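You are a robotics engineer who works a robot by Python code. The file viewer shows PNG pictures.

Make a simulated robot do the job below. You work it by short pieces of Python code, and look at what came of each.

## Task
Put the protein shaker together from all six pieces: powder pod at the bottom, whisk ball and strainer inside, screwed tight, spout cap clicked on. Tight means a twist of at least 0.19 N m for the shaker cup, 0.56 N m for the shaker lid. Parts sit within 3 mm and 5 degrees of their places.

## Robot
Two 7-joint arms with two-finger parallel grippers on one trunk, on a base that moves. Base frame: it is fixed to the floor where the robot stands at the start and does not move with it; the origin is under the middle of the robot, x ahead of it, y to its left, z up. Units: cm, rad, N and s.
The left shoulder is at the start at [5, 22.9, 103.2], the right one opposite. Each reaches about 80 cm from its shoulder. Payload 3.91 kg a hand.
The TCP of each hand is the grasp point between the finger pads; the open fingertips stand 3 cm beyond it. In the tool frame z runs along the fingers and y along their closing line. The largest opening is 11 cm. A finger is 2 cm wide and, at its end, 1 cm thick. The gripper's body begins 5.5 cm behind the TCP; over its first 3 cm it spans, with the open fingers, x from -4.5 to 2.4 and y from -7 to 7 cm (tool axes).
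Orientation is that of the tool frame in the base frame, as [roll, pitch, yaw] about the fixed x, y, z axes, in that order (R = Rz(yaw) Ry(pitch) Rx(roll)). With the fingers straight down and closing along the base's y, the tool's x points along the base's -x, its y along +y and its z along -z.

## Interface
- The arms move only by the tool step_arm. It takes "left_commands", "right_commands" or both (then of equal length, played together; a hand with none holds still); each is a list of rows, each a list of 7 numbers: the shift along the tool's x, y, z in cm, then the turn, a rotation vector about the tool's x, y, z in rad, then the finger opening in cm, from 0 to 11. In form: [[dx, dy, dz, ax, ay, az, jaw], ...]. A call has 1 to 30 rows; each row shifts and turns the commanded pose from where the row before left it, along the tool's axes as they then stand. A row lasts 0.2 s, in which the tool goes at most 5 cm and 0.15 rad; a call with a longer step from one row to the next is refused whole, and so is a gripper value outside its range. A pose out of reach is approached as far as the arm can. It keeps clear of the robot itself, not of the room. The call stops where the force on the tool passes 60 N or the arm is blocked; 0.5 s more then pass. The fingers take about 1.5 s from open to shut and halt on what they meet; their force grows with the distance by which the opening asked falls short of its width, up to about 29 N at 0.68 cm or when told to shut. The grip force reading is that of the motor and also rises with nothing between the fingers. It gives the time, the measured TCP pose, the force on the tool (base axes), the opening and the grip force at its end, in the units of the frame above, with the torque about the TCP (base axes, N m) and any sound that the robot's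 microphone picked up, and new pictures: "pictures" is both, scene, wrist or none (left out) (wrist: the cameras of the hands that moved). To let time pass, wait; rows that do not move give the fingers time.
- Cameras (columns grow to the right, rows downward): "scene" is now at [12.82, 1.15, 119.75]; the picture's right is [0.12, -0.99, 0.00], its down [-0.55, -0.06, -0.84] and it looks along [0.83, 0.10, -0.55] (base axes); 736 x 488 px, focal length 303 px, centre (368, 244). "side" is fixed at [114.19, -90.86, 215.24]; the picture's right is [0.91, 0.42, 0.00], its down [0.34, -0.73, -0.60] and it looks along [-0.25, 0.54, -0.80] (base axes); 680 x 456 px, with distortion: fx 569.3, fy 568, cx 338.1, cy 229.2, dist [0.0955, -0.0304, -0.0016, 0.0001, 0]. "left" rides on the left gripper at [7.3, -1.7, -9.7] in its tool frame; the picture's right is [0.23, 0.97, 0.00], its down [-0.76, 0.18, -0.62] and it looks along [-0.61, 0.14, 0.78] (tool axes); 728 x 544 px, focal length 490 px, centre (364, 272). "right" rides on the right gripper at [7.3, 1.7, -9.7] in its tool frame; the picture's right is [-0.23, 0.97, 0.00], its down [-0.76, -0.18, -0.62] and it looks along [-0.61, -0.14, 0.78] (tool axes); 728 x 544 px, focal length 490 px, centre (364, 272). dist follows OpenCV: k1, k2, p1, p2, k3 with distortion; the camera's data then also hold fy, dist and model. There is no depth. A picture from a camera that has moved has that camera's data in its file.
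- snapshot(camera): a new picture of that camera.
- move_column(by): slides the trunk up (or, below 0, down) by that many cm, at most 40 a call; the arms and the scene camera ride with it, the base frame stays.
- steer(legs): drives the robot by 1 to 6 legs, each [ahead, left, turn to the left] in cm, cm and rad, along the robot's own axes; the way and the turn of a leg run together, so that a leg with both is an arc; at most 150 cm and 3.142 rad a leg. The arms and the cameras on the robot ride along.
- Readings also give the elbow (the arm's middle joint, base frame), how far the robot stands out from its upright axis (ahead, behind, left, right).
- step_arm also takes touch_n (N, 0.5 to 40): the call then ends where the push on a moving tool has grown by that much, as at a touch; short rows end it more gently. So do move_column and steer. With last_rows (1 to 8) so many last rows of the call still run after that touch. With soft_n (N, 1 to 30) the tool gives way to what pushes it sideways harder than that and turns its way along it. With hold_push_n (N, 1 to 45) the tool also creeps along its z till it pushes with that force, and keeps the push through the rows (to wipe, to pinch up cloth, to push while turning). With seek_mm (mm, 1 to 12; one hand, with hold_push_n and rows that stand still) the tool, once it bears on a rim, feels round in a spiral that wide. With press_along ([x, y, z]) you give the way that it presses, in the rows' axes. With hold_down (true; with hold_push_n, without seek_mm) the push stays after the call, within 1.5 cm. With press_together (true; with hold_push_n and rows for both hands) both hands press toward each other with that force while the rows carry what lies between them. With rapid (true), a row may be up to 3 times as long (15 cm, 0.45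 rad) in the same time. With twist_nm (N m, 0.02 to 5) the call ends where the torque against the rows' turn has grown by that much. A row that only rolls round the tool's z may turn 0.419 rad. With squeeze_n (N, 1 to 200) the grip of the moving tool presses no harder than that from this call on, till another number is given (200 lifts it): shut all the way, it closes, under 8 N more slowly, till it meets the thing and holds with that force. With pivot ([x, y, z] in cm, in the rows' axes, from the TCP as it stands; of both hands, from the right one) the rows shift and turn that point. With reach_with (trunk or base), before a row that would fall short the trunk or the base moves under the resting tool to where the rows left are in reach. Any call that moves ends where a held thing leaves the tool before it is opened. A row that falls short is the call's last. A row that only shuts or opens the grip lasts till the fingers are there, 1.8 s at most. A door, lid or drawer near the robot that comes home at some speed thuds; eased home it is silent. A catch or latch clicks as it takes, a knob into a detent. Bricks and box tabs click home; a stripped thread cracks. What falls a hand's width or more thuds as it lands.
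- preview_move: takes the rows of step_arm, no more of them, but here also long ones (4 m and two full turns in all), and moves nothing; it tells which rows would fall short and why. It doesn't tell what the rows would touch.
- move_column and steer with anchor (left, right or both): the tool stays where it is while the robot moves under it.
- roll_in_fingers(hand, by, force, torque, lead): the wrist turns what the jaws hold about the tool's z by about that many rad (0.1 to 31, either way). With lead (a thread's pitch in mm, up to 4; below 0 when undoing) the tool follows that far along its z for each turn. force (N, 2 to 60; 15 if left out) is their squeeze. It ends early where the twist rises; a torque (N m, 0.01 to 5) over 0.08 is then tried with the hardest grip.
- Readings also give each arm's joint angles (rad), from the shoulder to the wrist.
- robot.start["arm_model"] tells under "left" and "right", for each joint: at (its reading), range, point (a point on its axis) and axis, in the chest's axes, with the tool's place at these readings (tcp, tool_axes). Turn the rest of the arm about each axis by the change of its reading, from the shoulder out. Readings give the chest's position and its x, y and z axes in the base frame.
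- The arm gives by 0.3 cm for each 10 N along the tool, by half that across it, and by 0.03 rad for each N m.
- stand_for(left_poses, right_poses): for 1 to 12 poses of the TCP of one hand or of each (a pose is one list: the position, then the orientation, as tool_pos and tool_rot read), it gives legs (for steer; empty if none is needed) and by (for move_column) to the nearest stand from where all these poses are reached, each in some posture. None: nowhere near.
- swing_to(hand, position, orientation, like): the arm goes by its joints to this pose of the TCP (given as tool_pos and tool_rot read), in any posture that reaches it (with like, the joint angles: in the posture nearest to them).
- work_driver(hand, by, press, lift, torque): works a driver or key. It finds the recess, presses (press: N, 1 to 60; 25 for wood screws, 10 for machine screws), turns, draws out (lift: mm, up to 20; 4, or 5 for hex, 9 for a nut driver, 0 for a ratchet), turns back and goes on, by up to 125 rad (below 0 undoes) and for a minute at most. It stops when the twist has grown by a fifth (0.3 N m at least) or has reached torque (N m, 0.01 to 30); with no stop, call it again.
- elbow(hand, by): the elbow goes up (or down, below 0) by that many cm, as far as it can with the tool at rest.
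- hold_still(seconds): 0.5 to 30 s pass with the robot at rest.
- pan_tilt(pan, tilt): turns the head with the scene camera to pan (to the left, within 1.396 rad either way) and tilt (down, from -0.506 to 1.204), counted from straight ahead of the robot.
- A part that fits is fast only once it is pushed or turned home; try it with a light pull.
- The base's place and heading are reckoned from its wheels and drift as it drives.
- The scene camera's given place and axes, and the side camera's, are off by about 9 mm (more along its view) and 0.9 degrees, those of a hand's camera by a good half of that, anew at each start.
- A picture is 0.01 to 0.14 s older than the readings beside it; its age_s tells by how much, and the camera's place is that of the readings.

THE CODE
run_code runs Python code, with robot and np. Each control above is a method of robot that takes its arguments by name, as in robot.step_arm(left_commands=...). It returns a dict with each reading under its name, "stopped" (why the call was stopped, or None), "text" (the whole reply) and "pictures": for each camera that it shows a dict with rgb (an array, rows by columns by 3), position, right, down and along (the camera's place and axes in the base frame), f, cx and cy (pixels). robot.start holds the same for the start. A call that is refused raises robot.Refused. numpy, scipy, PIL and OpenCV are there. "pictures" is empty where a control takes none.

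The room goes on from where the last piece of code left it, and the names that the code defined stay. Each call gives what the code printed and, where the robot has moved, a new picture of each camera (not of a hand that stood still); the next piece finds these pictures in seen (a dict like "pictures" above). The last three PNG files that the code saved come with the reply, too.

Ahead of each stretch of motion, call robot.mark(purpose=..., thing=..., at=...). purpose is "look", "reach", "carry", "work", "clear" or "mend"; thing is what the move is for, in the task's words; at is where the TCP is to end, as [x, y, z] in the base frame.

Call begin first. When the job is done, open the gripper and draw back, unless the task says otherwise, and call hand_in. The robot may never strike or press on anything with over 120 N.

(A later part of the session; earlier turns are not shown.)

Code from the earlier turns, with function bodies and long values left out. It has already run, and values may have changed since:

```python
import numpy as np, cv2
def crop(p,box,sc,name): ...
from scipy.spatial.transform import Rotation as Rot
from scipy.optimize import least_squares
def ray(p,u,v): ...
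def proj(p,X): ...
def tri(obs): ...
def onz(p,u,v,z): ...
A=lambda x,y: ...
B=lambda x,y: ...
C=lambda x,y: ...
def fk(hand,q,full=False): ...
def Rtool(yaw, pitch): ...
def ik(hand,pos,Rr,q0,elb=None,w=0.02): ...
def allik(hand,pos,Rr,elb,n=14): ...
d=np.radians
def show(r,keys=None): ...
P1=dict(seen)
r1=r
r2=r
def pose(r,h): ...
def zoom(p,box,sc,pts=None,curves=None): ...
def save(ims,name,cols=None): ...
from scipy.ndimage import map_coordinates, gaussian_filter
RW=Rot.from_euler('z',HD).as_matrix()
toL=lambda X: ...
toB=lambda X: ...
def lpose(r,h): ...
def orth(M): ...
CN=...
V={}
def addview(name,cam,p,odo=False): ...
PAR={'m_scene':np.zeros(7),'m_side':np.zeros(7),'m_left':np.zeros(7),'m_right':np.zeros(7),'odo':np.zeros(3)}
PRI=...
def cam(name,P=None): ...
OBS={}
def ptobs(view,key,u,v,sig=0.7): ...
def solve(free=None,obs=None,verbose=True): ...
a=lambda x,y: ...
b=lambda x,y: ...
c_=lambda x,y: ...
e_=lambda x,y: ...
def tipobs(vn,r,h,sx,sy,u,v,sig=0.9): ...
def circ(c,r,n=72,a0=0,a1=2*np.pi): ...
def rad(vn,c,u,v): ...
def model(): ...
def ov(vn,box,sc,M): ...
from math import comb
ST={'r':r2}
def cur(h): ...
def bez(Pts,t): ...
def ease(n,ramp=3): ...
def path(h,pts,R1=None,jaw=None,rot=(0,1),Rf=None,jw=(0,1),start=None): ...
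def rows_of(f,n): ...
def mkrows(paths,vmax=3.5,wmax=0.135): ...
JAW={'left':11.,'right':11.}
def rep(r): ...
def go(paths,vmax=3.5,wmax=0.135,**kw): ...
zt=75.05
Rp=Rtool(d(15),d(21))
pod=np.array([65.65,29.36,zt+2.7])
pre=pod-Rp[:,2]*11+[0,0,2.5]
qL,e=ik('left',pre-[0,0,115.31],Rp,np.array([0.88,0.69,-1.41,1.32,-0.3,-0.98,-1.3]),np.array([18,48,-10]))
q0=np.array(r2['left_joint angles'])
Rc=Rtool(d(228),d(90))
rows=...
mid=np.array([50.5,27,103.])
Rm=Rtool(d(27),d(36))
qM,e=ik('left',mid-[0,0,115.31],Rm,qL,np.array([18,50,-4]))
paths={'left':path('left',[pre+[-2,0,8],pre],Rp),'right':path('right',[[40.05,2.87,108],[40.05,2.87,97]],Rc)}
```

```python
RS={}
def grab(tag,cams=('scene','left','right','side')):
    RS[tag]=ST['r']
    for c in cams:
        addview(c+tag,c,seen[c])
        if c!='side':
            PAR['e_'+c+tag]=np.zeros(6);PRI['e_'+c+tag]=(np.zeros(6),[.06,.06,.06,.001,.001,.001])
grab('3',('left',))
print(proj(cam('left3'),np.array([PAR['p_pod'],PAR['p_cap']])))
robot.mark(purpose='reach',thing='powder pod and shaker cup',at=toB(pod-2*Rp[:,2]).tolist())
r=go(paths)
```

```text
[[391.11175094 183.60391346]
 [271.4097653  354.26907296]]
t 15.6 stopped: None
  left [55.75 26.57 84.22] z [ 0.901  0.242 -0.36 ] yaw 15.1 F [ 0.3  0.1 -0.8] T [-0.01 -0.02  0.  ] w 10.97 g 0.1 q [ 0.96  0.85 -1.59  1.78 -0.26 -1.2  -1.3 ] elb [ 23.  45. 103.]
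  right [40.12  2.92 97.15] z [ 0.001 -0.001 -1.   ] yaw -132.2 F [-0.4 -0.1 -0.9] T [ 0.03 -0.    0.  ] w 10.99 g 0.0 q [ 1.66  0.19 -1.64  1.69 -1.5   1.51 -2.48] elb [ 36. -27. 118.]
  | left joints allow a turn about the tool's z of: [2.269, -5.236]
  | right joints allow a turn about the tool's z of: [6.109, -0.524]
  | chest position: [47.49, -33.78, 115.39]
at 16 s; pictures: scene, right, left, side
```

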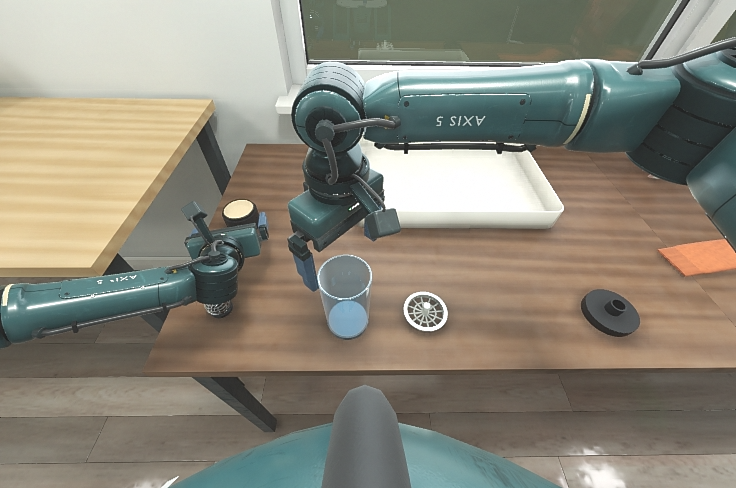

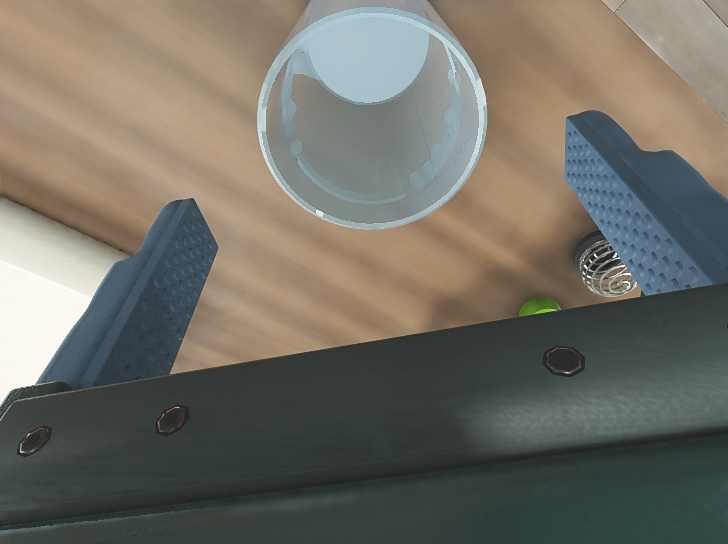

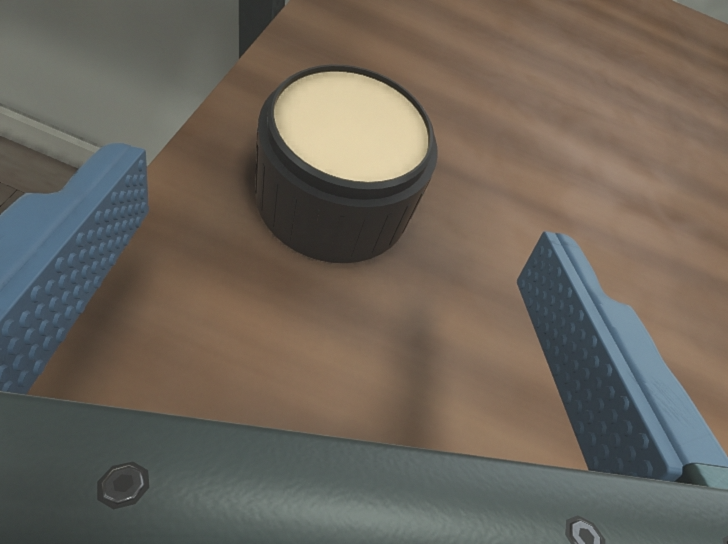

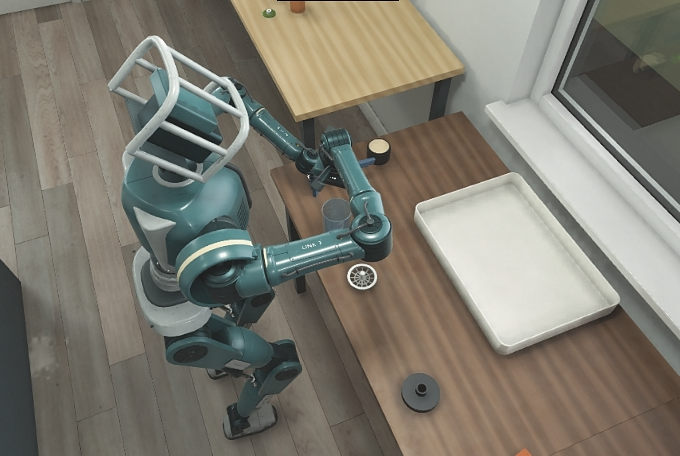

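```python
grab('4')
def edges(vn,g,chan,w=4,n=60,mask=None,thr=3,ang=None,blur=0.7):
    c=cam(vn);ctr,r=g(PAR)
    t=np.linspace(0,2*np.pi,n,endpoint=False)
    if ang is not None:  # degrees, 0 = side nearest to the camera
        a0=np.arctan2(*(c['position']-ctr)[[1,0]]);t=a0+np.radians(np.linspace(ang[0],ang[1],n))
    U=np.c_[np.cos(t),np.sin(t),0*t];q=proj(c,ctr+r*U);tg=proj(c,ctr+r*np.c_[np.cos(t+.01),np.sin(t+.01),0*t])-q
    nr=np.c_[tg[:,1],-tg[:,0]];nr/=np.linalg.norm(nr,axis=1)[:,None];nr*=np.sign(np.sum(nr*(proj(c,ctr+1.02*r*U)-q),1))[:,None]
    I=gaussian_filter(V[vn]['rgb'].astype(float)@np.array(chan,float),blur);s=np.arange(-w,w+.01,.125);out=[]
    for i in range(n):
        pp=q[i]+s[:,None]*nr[i]
        if pp.min()<2 or pp[:,0].max()>I.shape[1]-3 or pp[:,1].max()>I.shape[0]-3 or (mask and not mask(*q[i])):continue
        gr=-np.gradient(map_coordinates(I,[pp[:,1],pp[:,0]],order=3,prefilter=False),s);k=gr.argmax()
        if gr[k]>thr and 0<k<len(s)-1: out.append((U[i],nr[i],pp[k]))
    return [np.array(x) for x in zip(*out)]
EDG={}
def cobs(vn,name,g,chan,sig=.4,**kw):
    E=edges(vn,g,chan,**kw)
    if not E or len(E[0])<4: print('no edges',vn,name);return
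    U,N,Q=E;s=sig*np.sqrt(max(1,len(U)/8));EDG[vn,name]=(Q,g,s)
    def fn(P,c):
        ctr,r=g(P);return np.sum((proj(c,ctr+r*U)-Q)*N,1)/s
    OBS[vn,name]=(vn,fn)
def resid(keys=None):
    for k in keys or EDG:
        if k in OBS:
            x=OBS[k][1](PAR,cam(k[0]))*EDG[k][2];print(k,len(x),'mean %.2f rms %.2f'%(x.mean(),np.sqrt((x**2).mean())))
LUM=[.33,.33,.33];DRK=[-.33,-.33,-.33];GRN=[-.5,1,-.5]
PAR.update(zt=np.array([75.05]),podr=np.array([3.3,3.9]),capr=np.array([1.8]),cupr=np.array([4.3,3.8]),strr=np.array([4.3]))
for k in('p_c1','p_c2'): OBS[k,'z']=(None,lambda P,c,k=k:(P[k][2]-P['zt'])/.15)
g_pow=lambda P:(P['p_pod'],P['podr'][0]);g_podb=lambda P:(np.r_[P['p_pod'][:2],P['zt']],P['podr'][1])
g_cap=lambda P:(P['p_cap'],P['capr'][0]);g_cup=lambda P:(P['p_cup'],P['cupr'][0]);g_str=lambda P:(P['p_str'],P['strr'][0])
g_cupf=lambda P:(P['p_cupf'],P['cupr'][1])
OBS['cupaxis']=(None,lambda P,c:(P['p_cup'][:2]-P['p_cupf'][:2])/.02)
for w in(9,3):
    for vn in('left0','left1','left3','left4'): cobs(vn,'pow',g_pow,LUM,w=w,thr=10)
    for vn in('left0','left3','left4','scene0','scene2'): cobs(vn,'podb',g_podb,[-1,0,0],w=w if vn[0]=='l' else 2.5,ang=(-60,60),n=30,thr=2)
    for vn in('left0','left1','left3'): cobs(vn,'cap',g_cap,[0,1,0],w=w,thr=8)
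    cobs('right4','cup',g_cup,[0,0,1],w=w+(3 if w>5 else 0),thr=6)
    cobs('right1','str',g_str,LUM,w=min(w,5),thr=10)
    solve(verbose=w==3)
resid()
def ove(vn,box,sc,extra=[]):
    ks=[k for k in EDG if k[0]==vn];c=cam(vn)
    im=zoom(V[vn],box,sc,curves=[proj(c,circ(*EDG[k][1](PAR))) for k in ks]+[proj(c,m) for m in extra])
    for k in ks:
        for q in (EDG[k][0]-box[:2]+.5)*sc-.5: cv2.circle(im,(int(round(q[0])),int(round(q[1]))),1,(0,255,0),-1)
    return im
save([ove('left4',(230,45,460,275),3),ove('right4',(250,0,495,240),3)],'a.png')
im=zoom(V['left4'],(230,45,460,275),5);save((255*(im/255)**.55).astype(np.uint8),'b.png')
```

```text
rms 0.46
m_scene [0.024, -0.89, 1.287, -0.001, 0.012, -0.008, 0.001] +- [0.083, 0.087, 0.109, 0.002, 0.002, 0.001, 0.003]
m_side [0.365, 0.292, -0.029, -0.007, -0.004, -0.012, 0.0] +- [0.746, 0.757, 0.928, 0.004, 0.004, 0.004, 0.004]
m_left [0.465, -0.403, 0.518, 0.01, -0.003, 0.001, 0.001] +- [0.021, 0.048, 0.086, 0.001, 0.001, 0.001, 0.003]
m_right [-0.386, 0.641, -0.341, 0.004, 0.001, 0.0, -0.003] +- [0.036, 0.054, 0.096, 0.002, 0.002, 0.001, 0.003]
odo [0.024, -0.439, 0.004] +- [0.069, 0.142, 0.002]
tip [0.967, 5.589, 2.931] +- [0.008, 0.024, 0.056]
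p_pod [65.565, 29.303, 80.167] +- [0.072, 0.037, 0.095]
p_cap [49.956, 28.948, 76.515] +- [0.058, 0.042, 0.113]
p_ball [42.38, 27.805, 77.391] +- [0.073, 0.075, 0.13]
p_cup [40.091, 2.859, 89.801] +- [0.078, 0.054, 0.188]
p_cupf [40.088, 2.859, 75.526] +- [0.078, 0.055, 0.176]
p_str [41.568, -12.165, 75.766] +- [0.106, 0.079, 0.23]
p_spout [41.629, -48.408, 78.48] +- [0.191, 0.254, 0.28]
p_c1 [30.183, 37.391, 75.182] +- [0.119, 0.145, 0.164]
p_c2 [101.778, 38.172, 75.164] +- [0.299, 0.146, 0.178]
p_c3 [42.902, 44.79, 87.572] +- [0.085, 0.086, 0.155]
zt [75.229] +- [0.111]
podr [3.233, 3.885] +- [0.012, 0.024]
capr [1.789] +- [0.009]
cupr [4.288, -10397878.127] +- [0.045, 0.0]
strr [4.279] +- [0.034]
('left0', 'pow') 60 mean -0.01 rms 0.38
('left1', 'pow') 60 mean -0.22 rms 0.35
('left3', 'pow') 60 mean -0.30 rms 0.45
('left4', 'pow') 60 mean 0.42 rms 0.95
('left0', 'podb') 24 mean -0.24 rms 1.04
('left3', 'podb') 30 mean 0.13 rms 0.17
('left4', 'podb') 30 mean -0.08 rms 0.14
('scene0', 'podb') 30 mean 0.23 rms 0.26
('scene2', 'podb') 30 mean -0.09 rms 0.13
('left0', 'cap') 60 mean 0.03 rms 0.10
('left1', 'cap') 60 mean 0.01 rms 0.20
('left3', 'cap') 60 mean -0.03 rms 0.13
('right4', 'cup') 60 mean -0.01 rms 0.29
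('right1', 'str') 30 mean -0.00 rms 0.09
at 16 s; pictures: a.png, b.png
```

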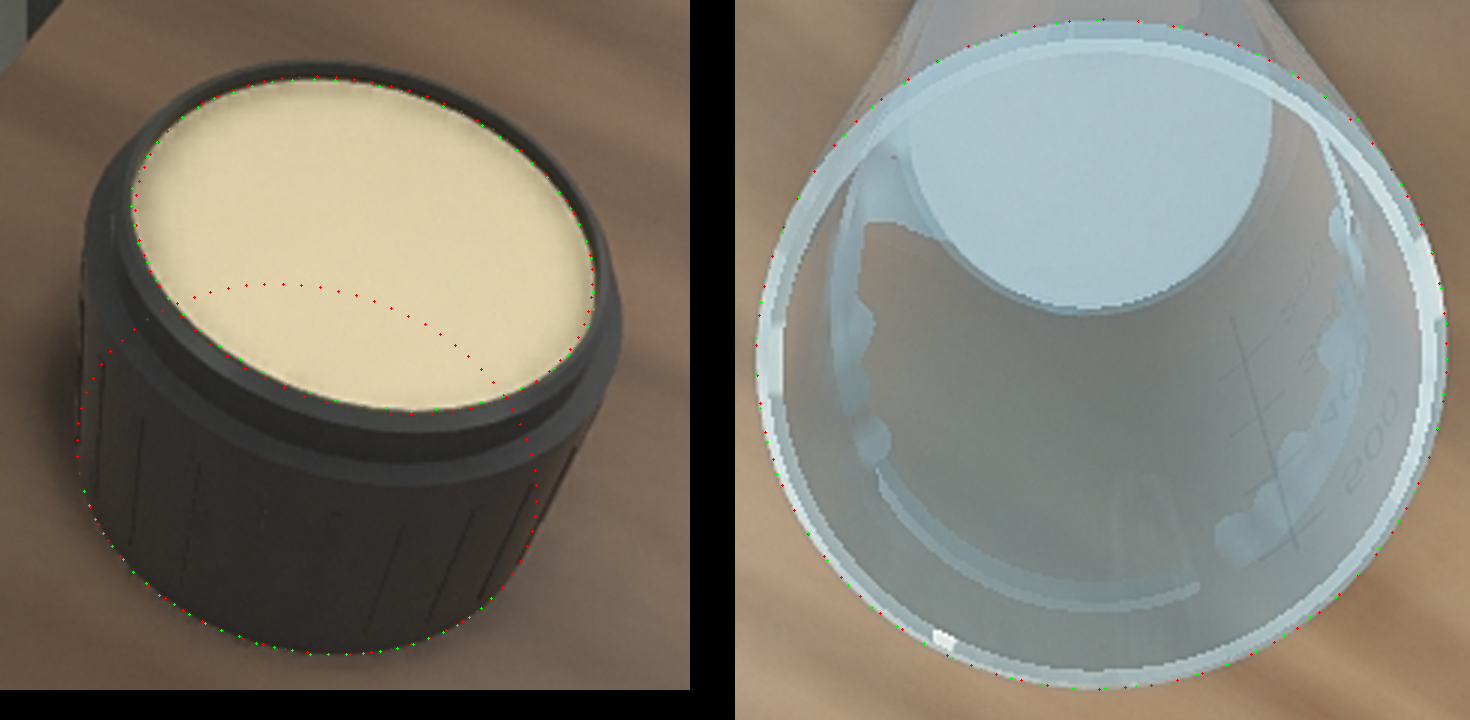

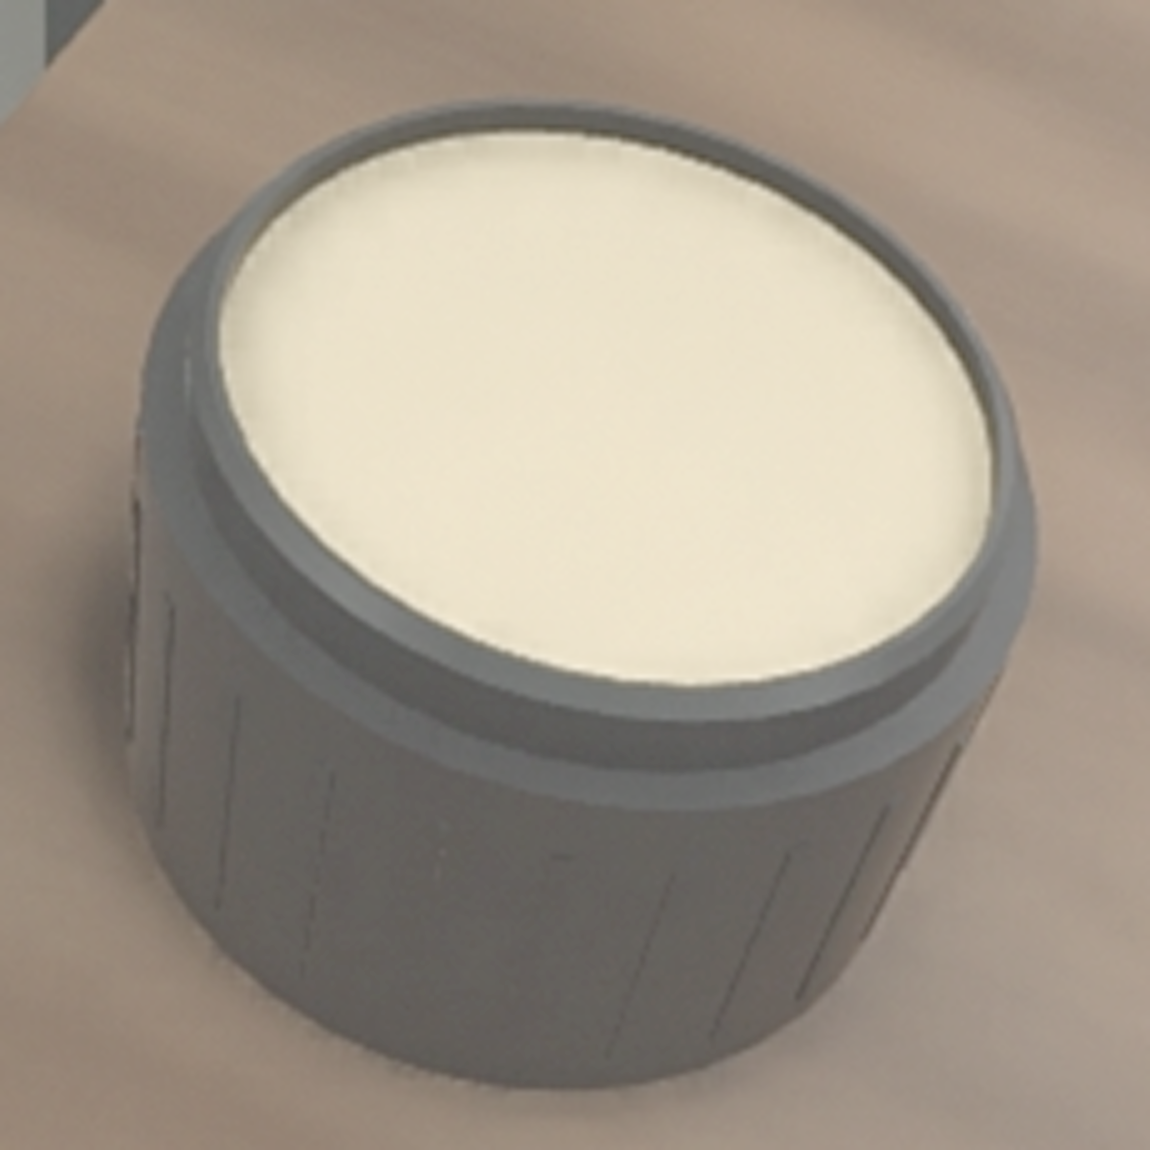

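```python
PAR['cupr']=np.array([4.29,3.8]);PRI['cupr']=(np.array([4.3,3.8]),[.3,.3])
# pod: rim height above powder, neck outer radius, shoulder below the rim, shoulder radius
PAR['pods']=np.array([.25,3.5,.6,3.9]);PRI['pods']=(PAR['pods'].copy(),[.3,.3,.3,.3]);PAR['p_pod'][2]-=.12;PAR['podr'][0]=3.27
g_rimi=lambda P:(P['p_pod']+[0,0,P['pods'][0]],P['podr'][0]);g_rimo=lambda P:(P['p_pod']+[0,0,P['pods'][0]],P['pods'][1]);g_sh=lambda P:(P['p_pod']+[0,0,P['pods'][0]-P['pods'][2]],P['pods'][3])
g_shi=lambda P:(P['p_pod']+[0,0,P['pods'][0]-P['pods'][2]],P['pods'][1])
for k in list(OBS):
    if k[1]=='p_pod' and k[0][:4]=='left': del OBS[k]
for w in(3,2):
    for vn in('left0','left1','left3','left4'):
        cobs(vn,'pow',g_pow,LUM,w=w,thr=10,ang=(100,260),n=30);cobs(vn,'rimi',g_rimi,LUM,w=w,thr=10,ang=(-70,70),n=30)
    cobs('left4','rimo',g_rimo,LUM,w=w,thr=2,ang=(-70,70),n=30);cobs('left4','rimo2',g_rimo,[-1,0,0],w=w,thr=4,ang=(150,210),n=12)
    cobs('left4','sh',g_sh,LUM,w=w,thr=2,ang=(-55,55),n=30);cobs('left4','shi',g_shi,DRK,w=w,thr=2,ang=(-55,55),n=30)
    cobs('left4','sh2',g_sh,[-1,0,0],w=w,thr=4,ang=(85,110),n=8);cobs('left4','sh3',g_sh,[-1,0,0],w=w,thr=4,ang=(-110,-85),n=8)
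    for vn in('scene1','scene2','scene4','side0'): cobs(vn,'cup',g_cup,[0,0,1],w=1.5,thr=6,mask=(lambda u,v:u>324) if vn=='scene4' else None,sig=.5)
    cobs('scene0','cup',g_cup,[0,0,1],w=1.5,thr=6,mask=lambda u,v:u<416,sig=.6)
    for vn in('scene2','right4'): cobs(vn,'cupf',g_cupf,[0,0,1],w=w+1,thr=6,ang=(100,260),n=30,sig=.6)
    solve(verbose=w==2)
resid()
save([ove('left4',(230,45,460,275),3),ove('right4',(250,0,495,240),3),ove('scene2',(300,245,400,345),7),ove('scene0',(370,195,470,295),7)],'a.png',2)
```

```text
rms 0.4
m_scene [0.042, -0.889, 1.256, -0.001, 0.011, -0.008, 0.003] +- [0.074, 0.077, 0.105, 0.001, 0.001, 0.001, 0.003]
m_side [0.876, 0.016, 0.287, -0.008, -0.007, -0.009, 0.0] +- [0.644, 0.625, 0.886, 0.004, 0.004, 0.004, 0.004]
m_left [0.465, -0.406, 0.507, 0.01, -0.003, 0.001, 0.002] +- [0.02, 0.043, 0.08, 0.001, 0.001, 0.001, 0.003]
m_right [-0.422, 0.63, -0.341, 0.004, 0.003, 0.001, -0.003] +- [0.029, 0.046, 0.089, 0.002, 0.002, 0.001, 0.003]
odo [0.025, -0.44, 0.004] +- [0.061, 0.133, 0.002]
tip [0.968, 5.592, 2.94] +- [0.008, 0.023, 0.051]
p_pod [65.572, 29.303, 80.113] +- [0.065, 0.036, 0.091]
p_cap [49.965, 28.946, 76.499] +- [0.055, 0.041, 0.107]
p_ball [42.401, 27.835, 77.451] +- [0.07, 0.071, 0.122]
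p_cup [40.108, 2.896, 89.793] +- [0.051, 0.036, 0.094]
p_cupf [40.121, 2.894, 75.657] +- [0.053, 0.04, 0.153]
p_str [41.602, -12.091, 75.751] +- [0.095, 0.064, 0.219]
p_spout [41.646, -48.274, 78.488] +- [0.18, 0.236, 0.265]
p_c1 [30.203, 37.402, 75.169] +- [0.117, 0.141, 0.16]
p_c2 [101.767, 38.173, 75.134] +- [0.29, 0.141, 0.173]
p_c3 [42.906, 44.787, 87.563] +- [0.083, 0.084, 0.15]
zt [75.207] +- [0.105]
podr [3.25, 3.883] +- [0.011, 0.023]
capr [1.789] +- [0.008]
cupr [4.298, 3.712] +- [0.016, 0.033]
strr [4.282] +- [0.033]
pods [0.089, 3.548, 0.667, 3.905] +- [0.013, 0.012, 0.009, 0.013]
('left0', 'pow') 30 mean 0.02 rms 0.20
('left1', 'pow') 30 mean -0.11 rms 0.19
('left3', 'pow') 30 mean -0.14 rms 0.23
('left4', 'pow') 30 mean -0.03 rms 0.27
('left0', 'podb') 24 mean -0.24 rms 1.04
('left3', 'podb') 30 mean 0.16 rms 0.20
('left4', 'podb') 30 mean -0.09 rms 0.15
('scene0', 'podb') 30 mean 0.25 rms 0.28
('scene2', 'podb') 30 mean -0.12 rms 0.16
('left0', 'cap') 60 mean 0.03 rms 0.11
('left1', 'cap') 60 mean 0.01 rms 0.21
('left3', 'cap') 60 mean -0.03 rms 0.13
('right4', 'cup') 60 mean 0.00 rms 0.26
('right1', 'str') 30 mean -0.00 rms 0.09
('left0', 'rimi') 30 mean 0.01 rms 0.25
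('left1', 'rimi') 30 mean -0.18 rms 0.24
('left3', 'rimi') 30 mean -0.25 rms 0.32
('left4', 'rimi') 30 mean 0.50 rms 0.78
('left4', 'rimo') 28 mean -0.25 rms 0.36
('left4', 'rimo2') 12 mean 0.20 rms 0.27
('left4', 'sh') 27 mean -0.09 rms 0.15
('left4', 'shi') 30 mean 0.12 rms 0.19
('left4', 'sh2') 8 mean 0.03 rms 0.08
('left4', 'sh3') 8 mean 0.04 rms 0.13
('scene1', 'cup') 60 mean 0.08 rms 0.27
('scene2', 'cup') 59 mean 0.06 rms 0.21
('scene4', 'cup') 45 mean 0.01 rms 0.18
('side0', 'cup') 54 mean -0.26 rms 0.35
('scene0', 'cup') 29 mean -0.19 rms 0.28
('scene2', 'cupf') 27 mean -0.13 rms 0.39
('right4', 'cupf') 29 mean 0.04 rms 0.32
at 16 s; pictures: a.png
```

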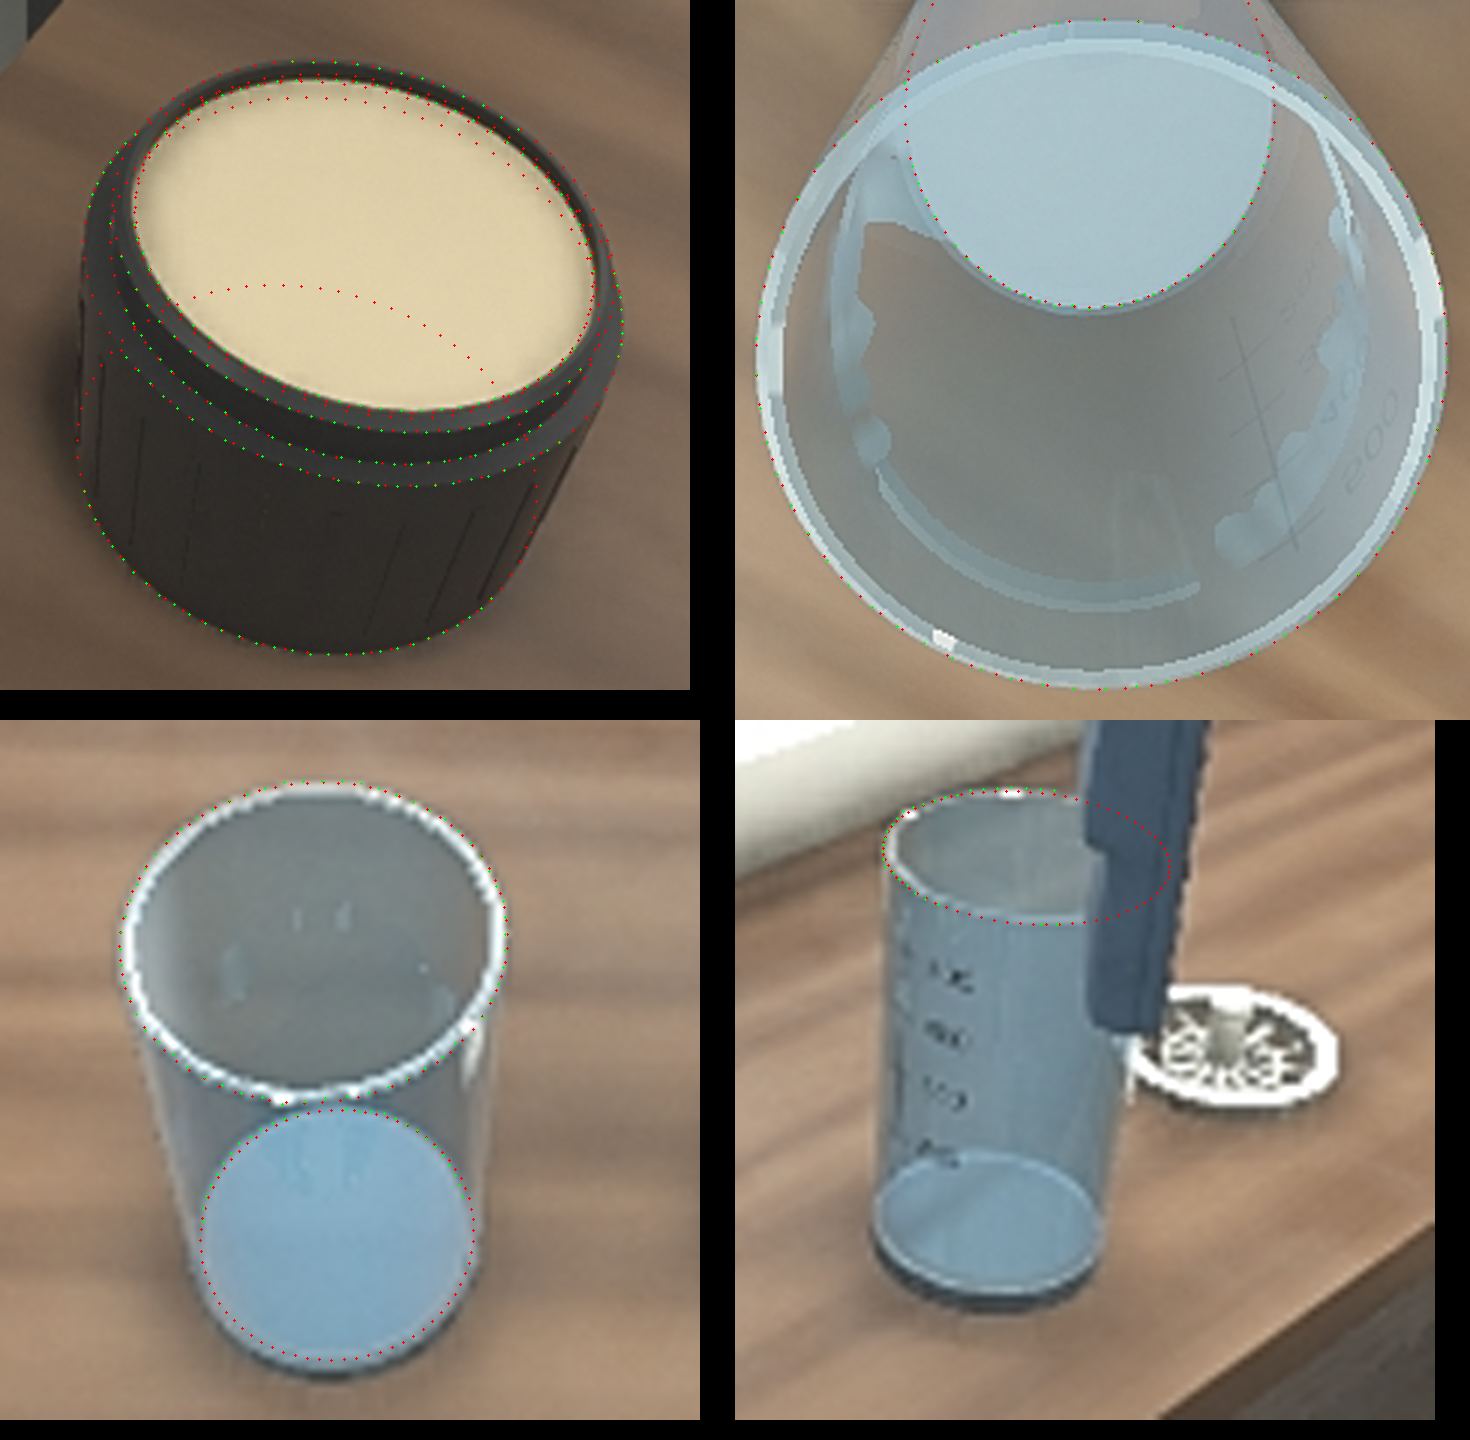

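```python
print(V['scene2']['p0'],V['scene4']['p0'],V['scene2']['R0'].round(4),V['scene4']['R0'].round(4))
def campose(h,p):
    Rc_=orth(RW.T@np.c_[p['right'],p['down'],p['along']]);Rr=Rc_@CN[h][1].T
    return toL(p['position'])-Rr@CN[h][0],Rr
for tag,rr,PP in(('1',r1,P1),('4',RS['4'],seen)):
  for h in('left','right'):
    pm,Rm_=lpose(rr,h);pc,Rc_=campose(h,PP[h]);pf,Rf_=fk(h,np.array(rr[h+'_joint angles']))
    print(tag,h,pm.round(2),pc.round(2),(pf+[0,0,115.3]).round(2),Rot.from_matrix(Rc_@Rm_.T).as_rotvec().round(4),Rot.from_matrix(Rf_@Rm_.T).as_rotvec().round(4))
print({k:v.round(3).tolist() for k,v in PAR.items() if k[:2]=='e_'})
x=robot.snapshot(camera='right');print(x['text'],x['pictures']['right']['position'],seen['right']['position'])
```

```text
[ 1.15504819e+01 -5.06792543e-02  1.29220000e+02] [ 1.15572110e+01 -5.80764374e-02  1.29320000e+02] [[-0.0015 -0.7578  0.6525]
 [-1.      0.0011 -0.001 ]
 [-0.     -0.6525 -0.7578]] [[-0.0016 -0.758   0.6523]
 [-1.      0.0012 -0.001 ]
 [ 0.     -0.6523 -0.758 ]]
1 left [ 42.96  32.96 122.58] [ 42.99  32.98 122.48] [ 42.94  32.9  122.55] [-0.0016  0.0008 -0.0003] [-0.0011  0.0006  0.0004]
1 right [ 40.93  -7.87 118.62] [ 40.91  -7.71 118.68] [ 40.97  -7.82 118.68] [ 0.0018 -0.0014  0.0002] [ 0.0021 -0.001  -0.003 ]
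4 left [55.75 26.57 84.22] [55.78 26.74 84.19] [55.79 26.7  84.15] [ 0.0016 -0.0009 -0.0007] [ 0.0013 -0.0011  0.0021]
4 right [40.12  2.92 97.15] [40.04  2.89 97.12] [39.92  3.01 97.05] [ 0.0012 -0.0008  0.001 ] [ 0.002  -0.0001  0.0014]
{'e_left3': [0.029, 0.06, -0.053, 0.001, 0.0, -0.0], 'e_scene4': [-0.012, -0.003, -0.007, -0.0, 0.0, -0.0], 'e_left4': [-0.08, -0.05, 0.053, 0.0, -0.002, -0.0], 'e_right4': [-0.059, -0.001, -0.003, 0.001, 0.001, 0.0]}
taken [ 71.37  -9.62 106.81] [ 71.37  -9.62 106.81]
at 16 s; pictures: none, as the robot has not moved
```

```python
EST={'left':(np.array([55.75,26.68,84.19]),Rp),'right':(np.array([40.02,2.91,97.08]),Rc)}
def meas(r,h):
    ps=[lpose(r,h)];pf,Rf_=fk(h,np.array(r[h+'_joint angles']))
    ch=toL(r['chest position'])
    ps.append((pf+([0,0,115.3] if np.linalg.norm(ch-[0,0,115.3])<.3 else ch),Rf_))
    if h in r['pictures']: ps.append(campose(h,r['pictures'][h]))
    return np.mean([p for p,_ in ps],0),orth(sum(x for _,x in ps))
for h in EST: EST[h]=(EST[h][0],orth(EST[h][1]+meas(ST['r'],h)[1]))
def cur(h): return EST[h]
def go(paths,vmax=3.5,wmax=0.135,tail=None,**kw):
    rows=mkrows(paths,vmax,wmax)
    for h,f in paths.items(): JAW[h]=f(1)[2]
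    if tail:
        for h in paths:
            for j in tail[h]: rows[h+'_commands'].append([0,0,0,0,0,0,float(j)]);JAW[h]=float(j)
    n=len(next(iter(rows.values())));kw.setdefault('pictures','wrist')
    for i in range(0,n,30):
        r=robot.step_arm(**{k:v[i:i+30] for k,v in rows.items()},**kw)
        if r['stopped']:break
    rep(r)
    for h,f in paths.items():
        pm,Rm_=meas(r,h);pp_,Rp_,_=f(1)
        EST[h]=(pm,Rm_) if r['stopped'] or np.linalg.norm(pm-pp_)>.4 else ((pm+pp_)/2,orth(Rm_+Rp_))
        print('  est',h,EST[h][0].round(2),'meas-cmd',(pm-pp_).round(2))
    return r
zt=75.2
podc=np.array([65.57,29.30,77.82]);gL=podc-2*Rp[:,2];gR=np.array([40.11,2.90,90.2])
robot.mark(purpose='reach',thing='powder pod and shaker cup',at=toB(gL).tolist())
r=go({'left':path('left',[gL-4*Rp[:,2]+[0,0,.3],gL],Rp,jaw=9.4),'right':path('right',[gR],Rc,jaw=10)},vmax=2.2)
```

```text
t 18.5 stopped: None
  left [63.91 28.52 79.6 ] z [ 0.897  0.236 -0.374] yaw 14.9 F [-4.6 -0.1 18.8] T [-0.2   1.02 -0.06] w 9.49 g 0.1 q [ 0.99  0.67 -1.6   1.31 -0.24 -0.91 -1.24] elb [ 27.  41. 101.]
  right [40.11  2.94 90.11] z [ 0.004 -0.001 -1.   ] yaw -132.2 F [ 0.4  0.1 -0.6] T [-0.01  0.01  0.  ] w 10.01 g 0.1 q [ 1.54  0.17 -1.73  1.66 -1.61  1.41 -2.48] elb [ 36. -27. 114.]
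  | left joints allow a turn about the tool's z of: [2.443, -5.061]
  | right joints allow a turn about the tool's z of: [5.585, -0.524]
  | chest position: [47.47, -34.02, 115.13]
  est left [63.77 28.52 79.56] meas-cmd [ 0.   -0.3   1.02]
  est right [40.1   2.93 90.17] meas-cmd [-0.02  0.06 -0.06]
at 19 s; pictures: scene, right, left, side
```

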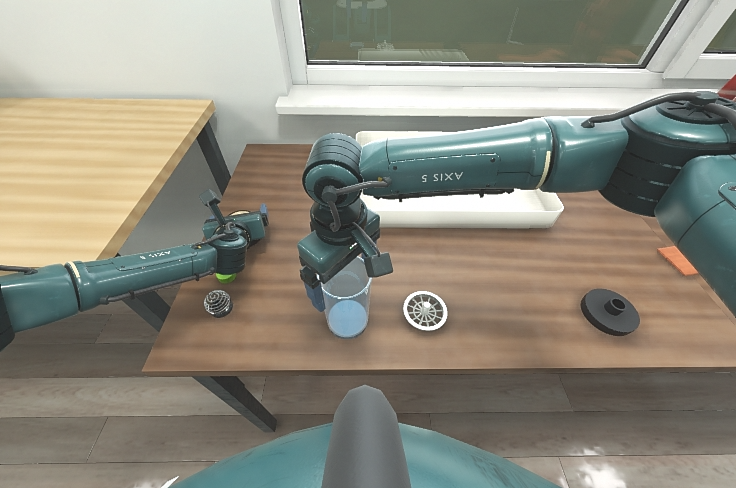

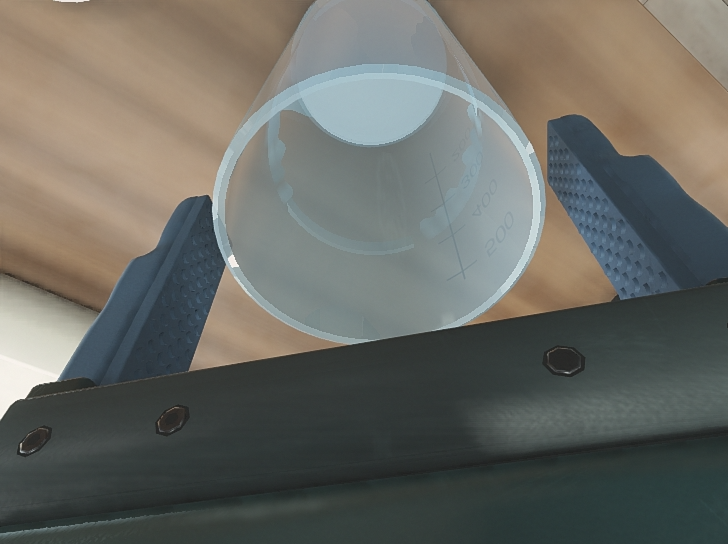

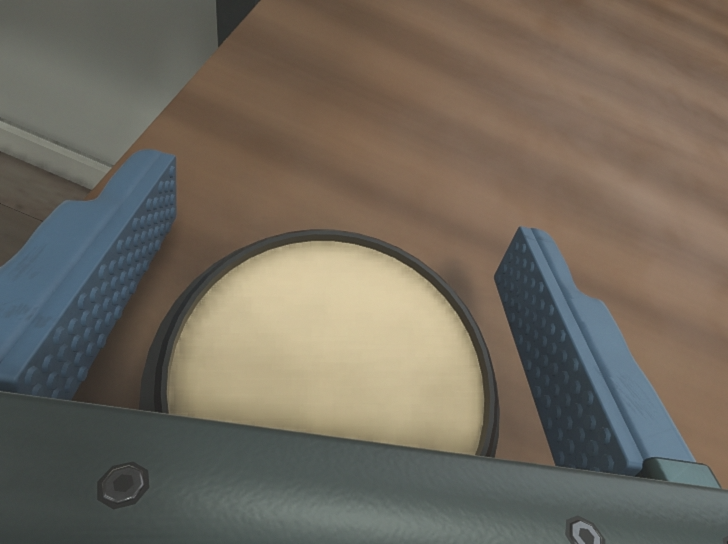

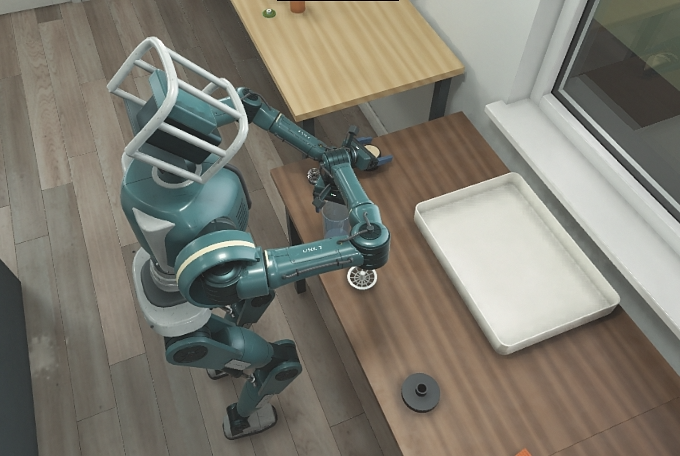

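```python
grab('5')
r5=ST['r']
M=[circ(*g(PAR)) for g in(g_rimo,g_sh,g_podb,g_cap)]
pL,RL=meas(r5,'left')
def box(x0,x1,y0,y1,z0,z1,n=12):
    out=[];t=np.linspace(0,1,n)
    for x in(x0,x1):
        for y in(y0,y1): out+= [[x,y,z0+(z1-z0)*s] for s in t]
        for z in(z0,z1): out+= [[x,y0+(y1-y0)*s,z] for s in t]
    for y in(y0,y1):
        for z in(z0,z1): out+= [[x0+(x1-x0)*s,y,z] for s in t]
    return np.array(out)
save([ov('left5',(120,200,520,480),2,M),ov('side5',(325,115,405,185),9,M),ov('scene5',(185,185,285,325),5,M),zoom(V['side4'],(300,130,400,200),8)],'a.png',2)
save([zoom(V['side0'],(180,85,250,180),8),zoom(V['side1'],(260,0,330,80),8),zoom(V['scene3'],(120,100,240,210),5),zoom(V['scene5'],(285,190,405,320),5)],'b.png',2)
print(toL(r5['chest position']),r5['chest axes'],r5['robot x, y, heading'])
```

```text
Traceback (most recent call last):
  File "code18", line 15, in <module>
    save([zoom(V['side0'],(180,85,250,180),8),zoom(V['side1'],(260,0,330,80),8),zoom(V['scene3'],(120,100,240,210),5),zoom(V['scene5'],(285,190,405,320),5)],'b.png',2)
                                                   ~^^^^^^^^^
KeyError: 'side1'
at 19 s; pictures: a.png
```

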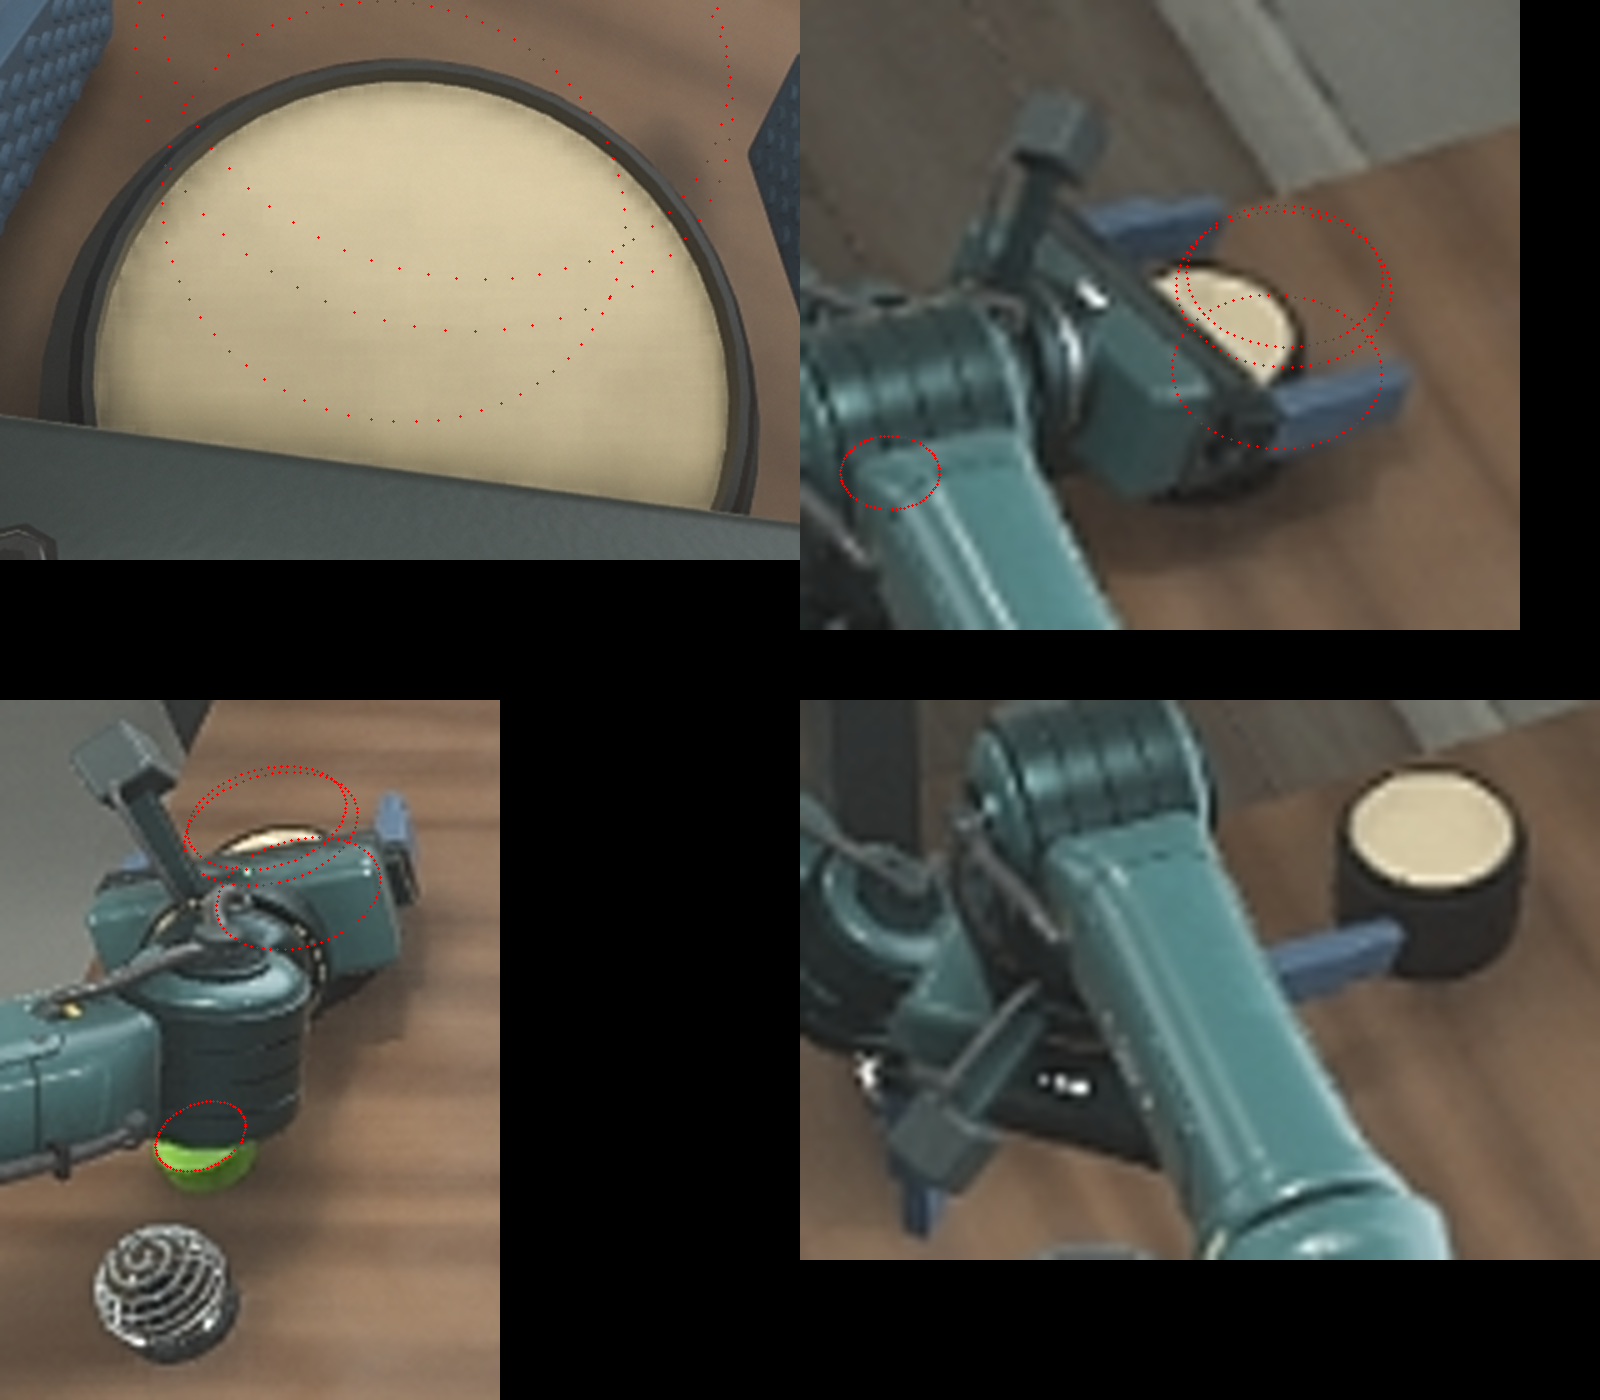

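```python
PAR['pod2']=PAR['p_pod']+[-3.9,-1.3,0]
def gpod(key):
    return dict(pow=lambda P:(P[key],P['podr'][0]),rimo=lambda P:(P[key]+[0,0,P['pods'][0]],P['pods'][1]),sh=lambda P:(P[key]+[0,0,P['pods'][0]-P['pods'][2]],P['pods'][3]),b=lambda P:(P[key]-[0,0,4.9],3.89))
G=gpod('pod2')
Q=np.array([onz(cam('left5'),u,v,80.11) for u,v in[(167,390),(200,296),(320,241),(440,290),(484,400)]])
s=least_squares(lambda x:np.linalg.norm(Q[:,:2]-x[:2],axis=1)-x[2],[61,28,3]);print(s.x,s.fun)
PAR['pod2'][:2]=s.x[:2]
def sub(names): return {k:v for k,v in OBS.items() if k[1] in names}
for w in(8,3):
    cobs('left5','pow2',G['pow'],LUM,w=w,thr=10,mask=lambda u,v:v<385+u*.133,n=90)
    solve(['pod2'],sub(['pow2']))
resid([('left5','pow2')])
M=[circ(*g(PAR)) for g in G.values()]
bx=pL+box(-2.4,2.4,-6,6,-11,-5.5)@RL.T
save([ov('left5',(120,200,520,480),2,M),ov('side5',(325,115,405,185),9,M),ov('scene5',(205,185,285,265),8,M),ov('scene5',(295,255,385,345),7,[circ(*g_cup(PAR)),circ(*g_cupf(PAR))])],'a.png',2)
near=PAR['pod2']+[0,0,.1]-3.55*np.array([np.cos(d(15)),np.sin(d(15)),0]);print('near rim in tool',RL.T@(near-pL))
save([ov('right5',(190,0,570,360),3,[circ(*g_cup(PAR)),circ(*g_cupf(PAR))])],'b.png')
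print(toL(r5['chest position']),r5['chest axes'],r5['robot x, y, heading'])
```

```text
[61.44653936 28.03642949  3.28016256] [-0.00529487  0.02168062 -0.03365268  0.03141532 -0.01414839]
rms 0.5
pod2 [61.427, 28.041, 80.151] +- [0.012, 0.005, 0.014]
rms 0.49
pod2 [61.426, 28.041, 80.152] +- [0.012, 0.005, 0.014]
('left5', 'pow2') 55 mean -0.02 rms 0.54
near rim in tool [-1.58369362 -0.13331068 -5.76543393]
[ -0.27574882  -0.14269753 115.13      ] [[0.6729, 0.7397, 0.0023], [-0.7397, 0.6729, 0.0009], [-0.0009, -0.0023, 1.0]] [47.72, -34.16, 0.827]
at 19 s; pictures: a.png, b.png
```

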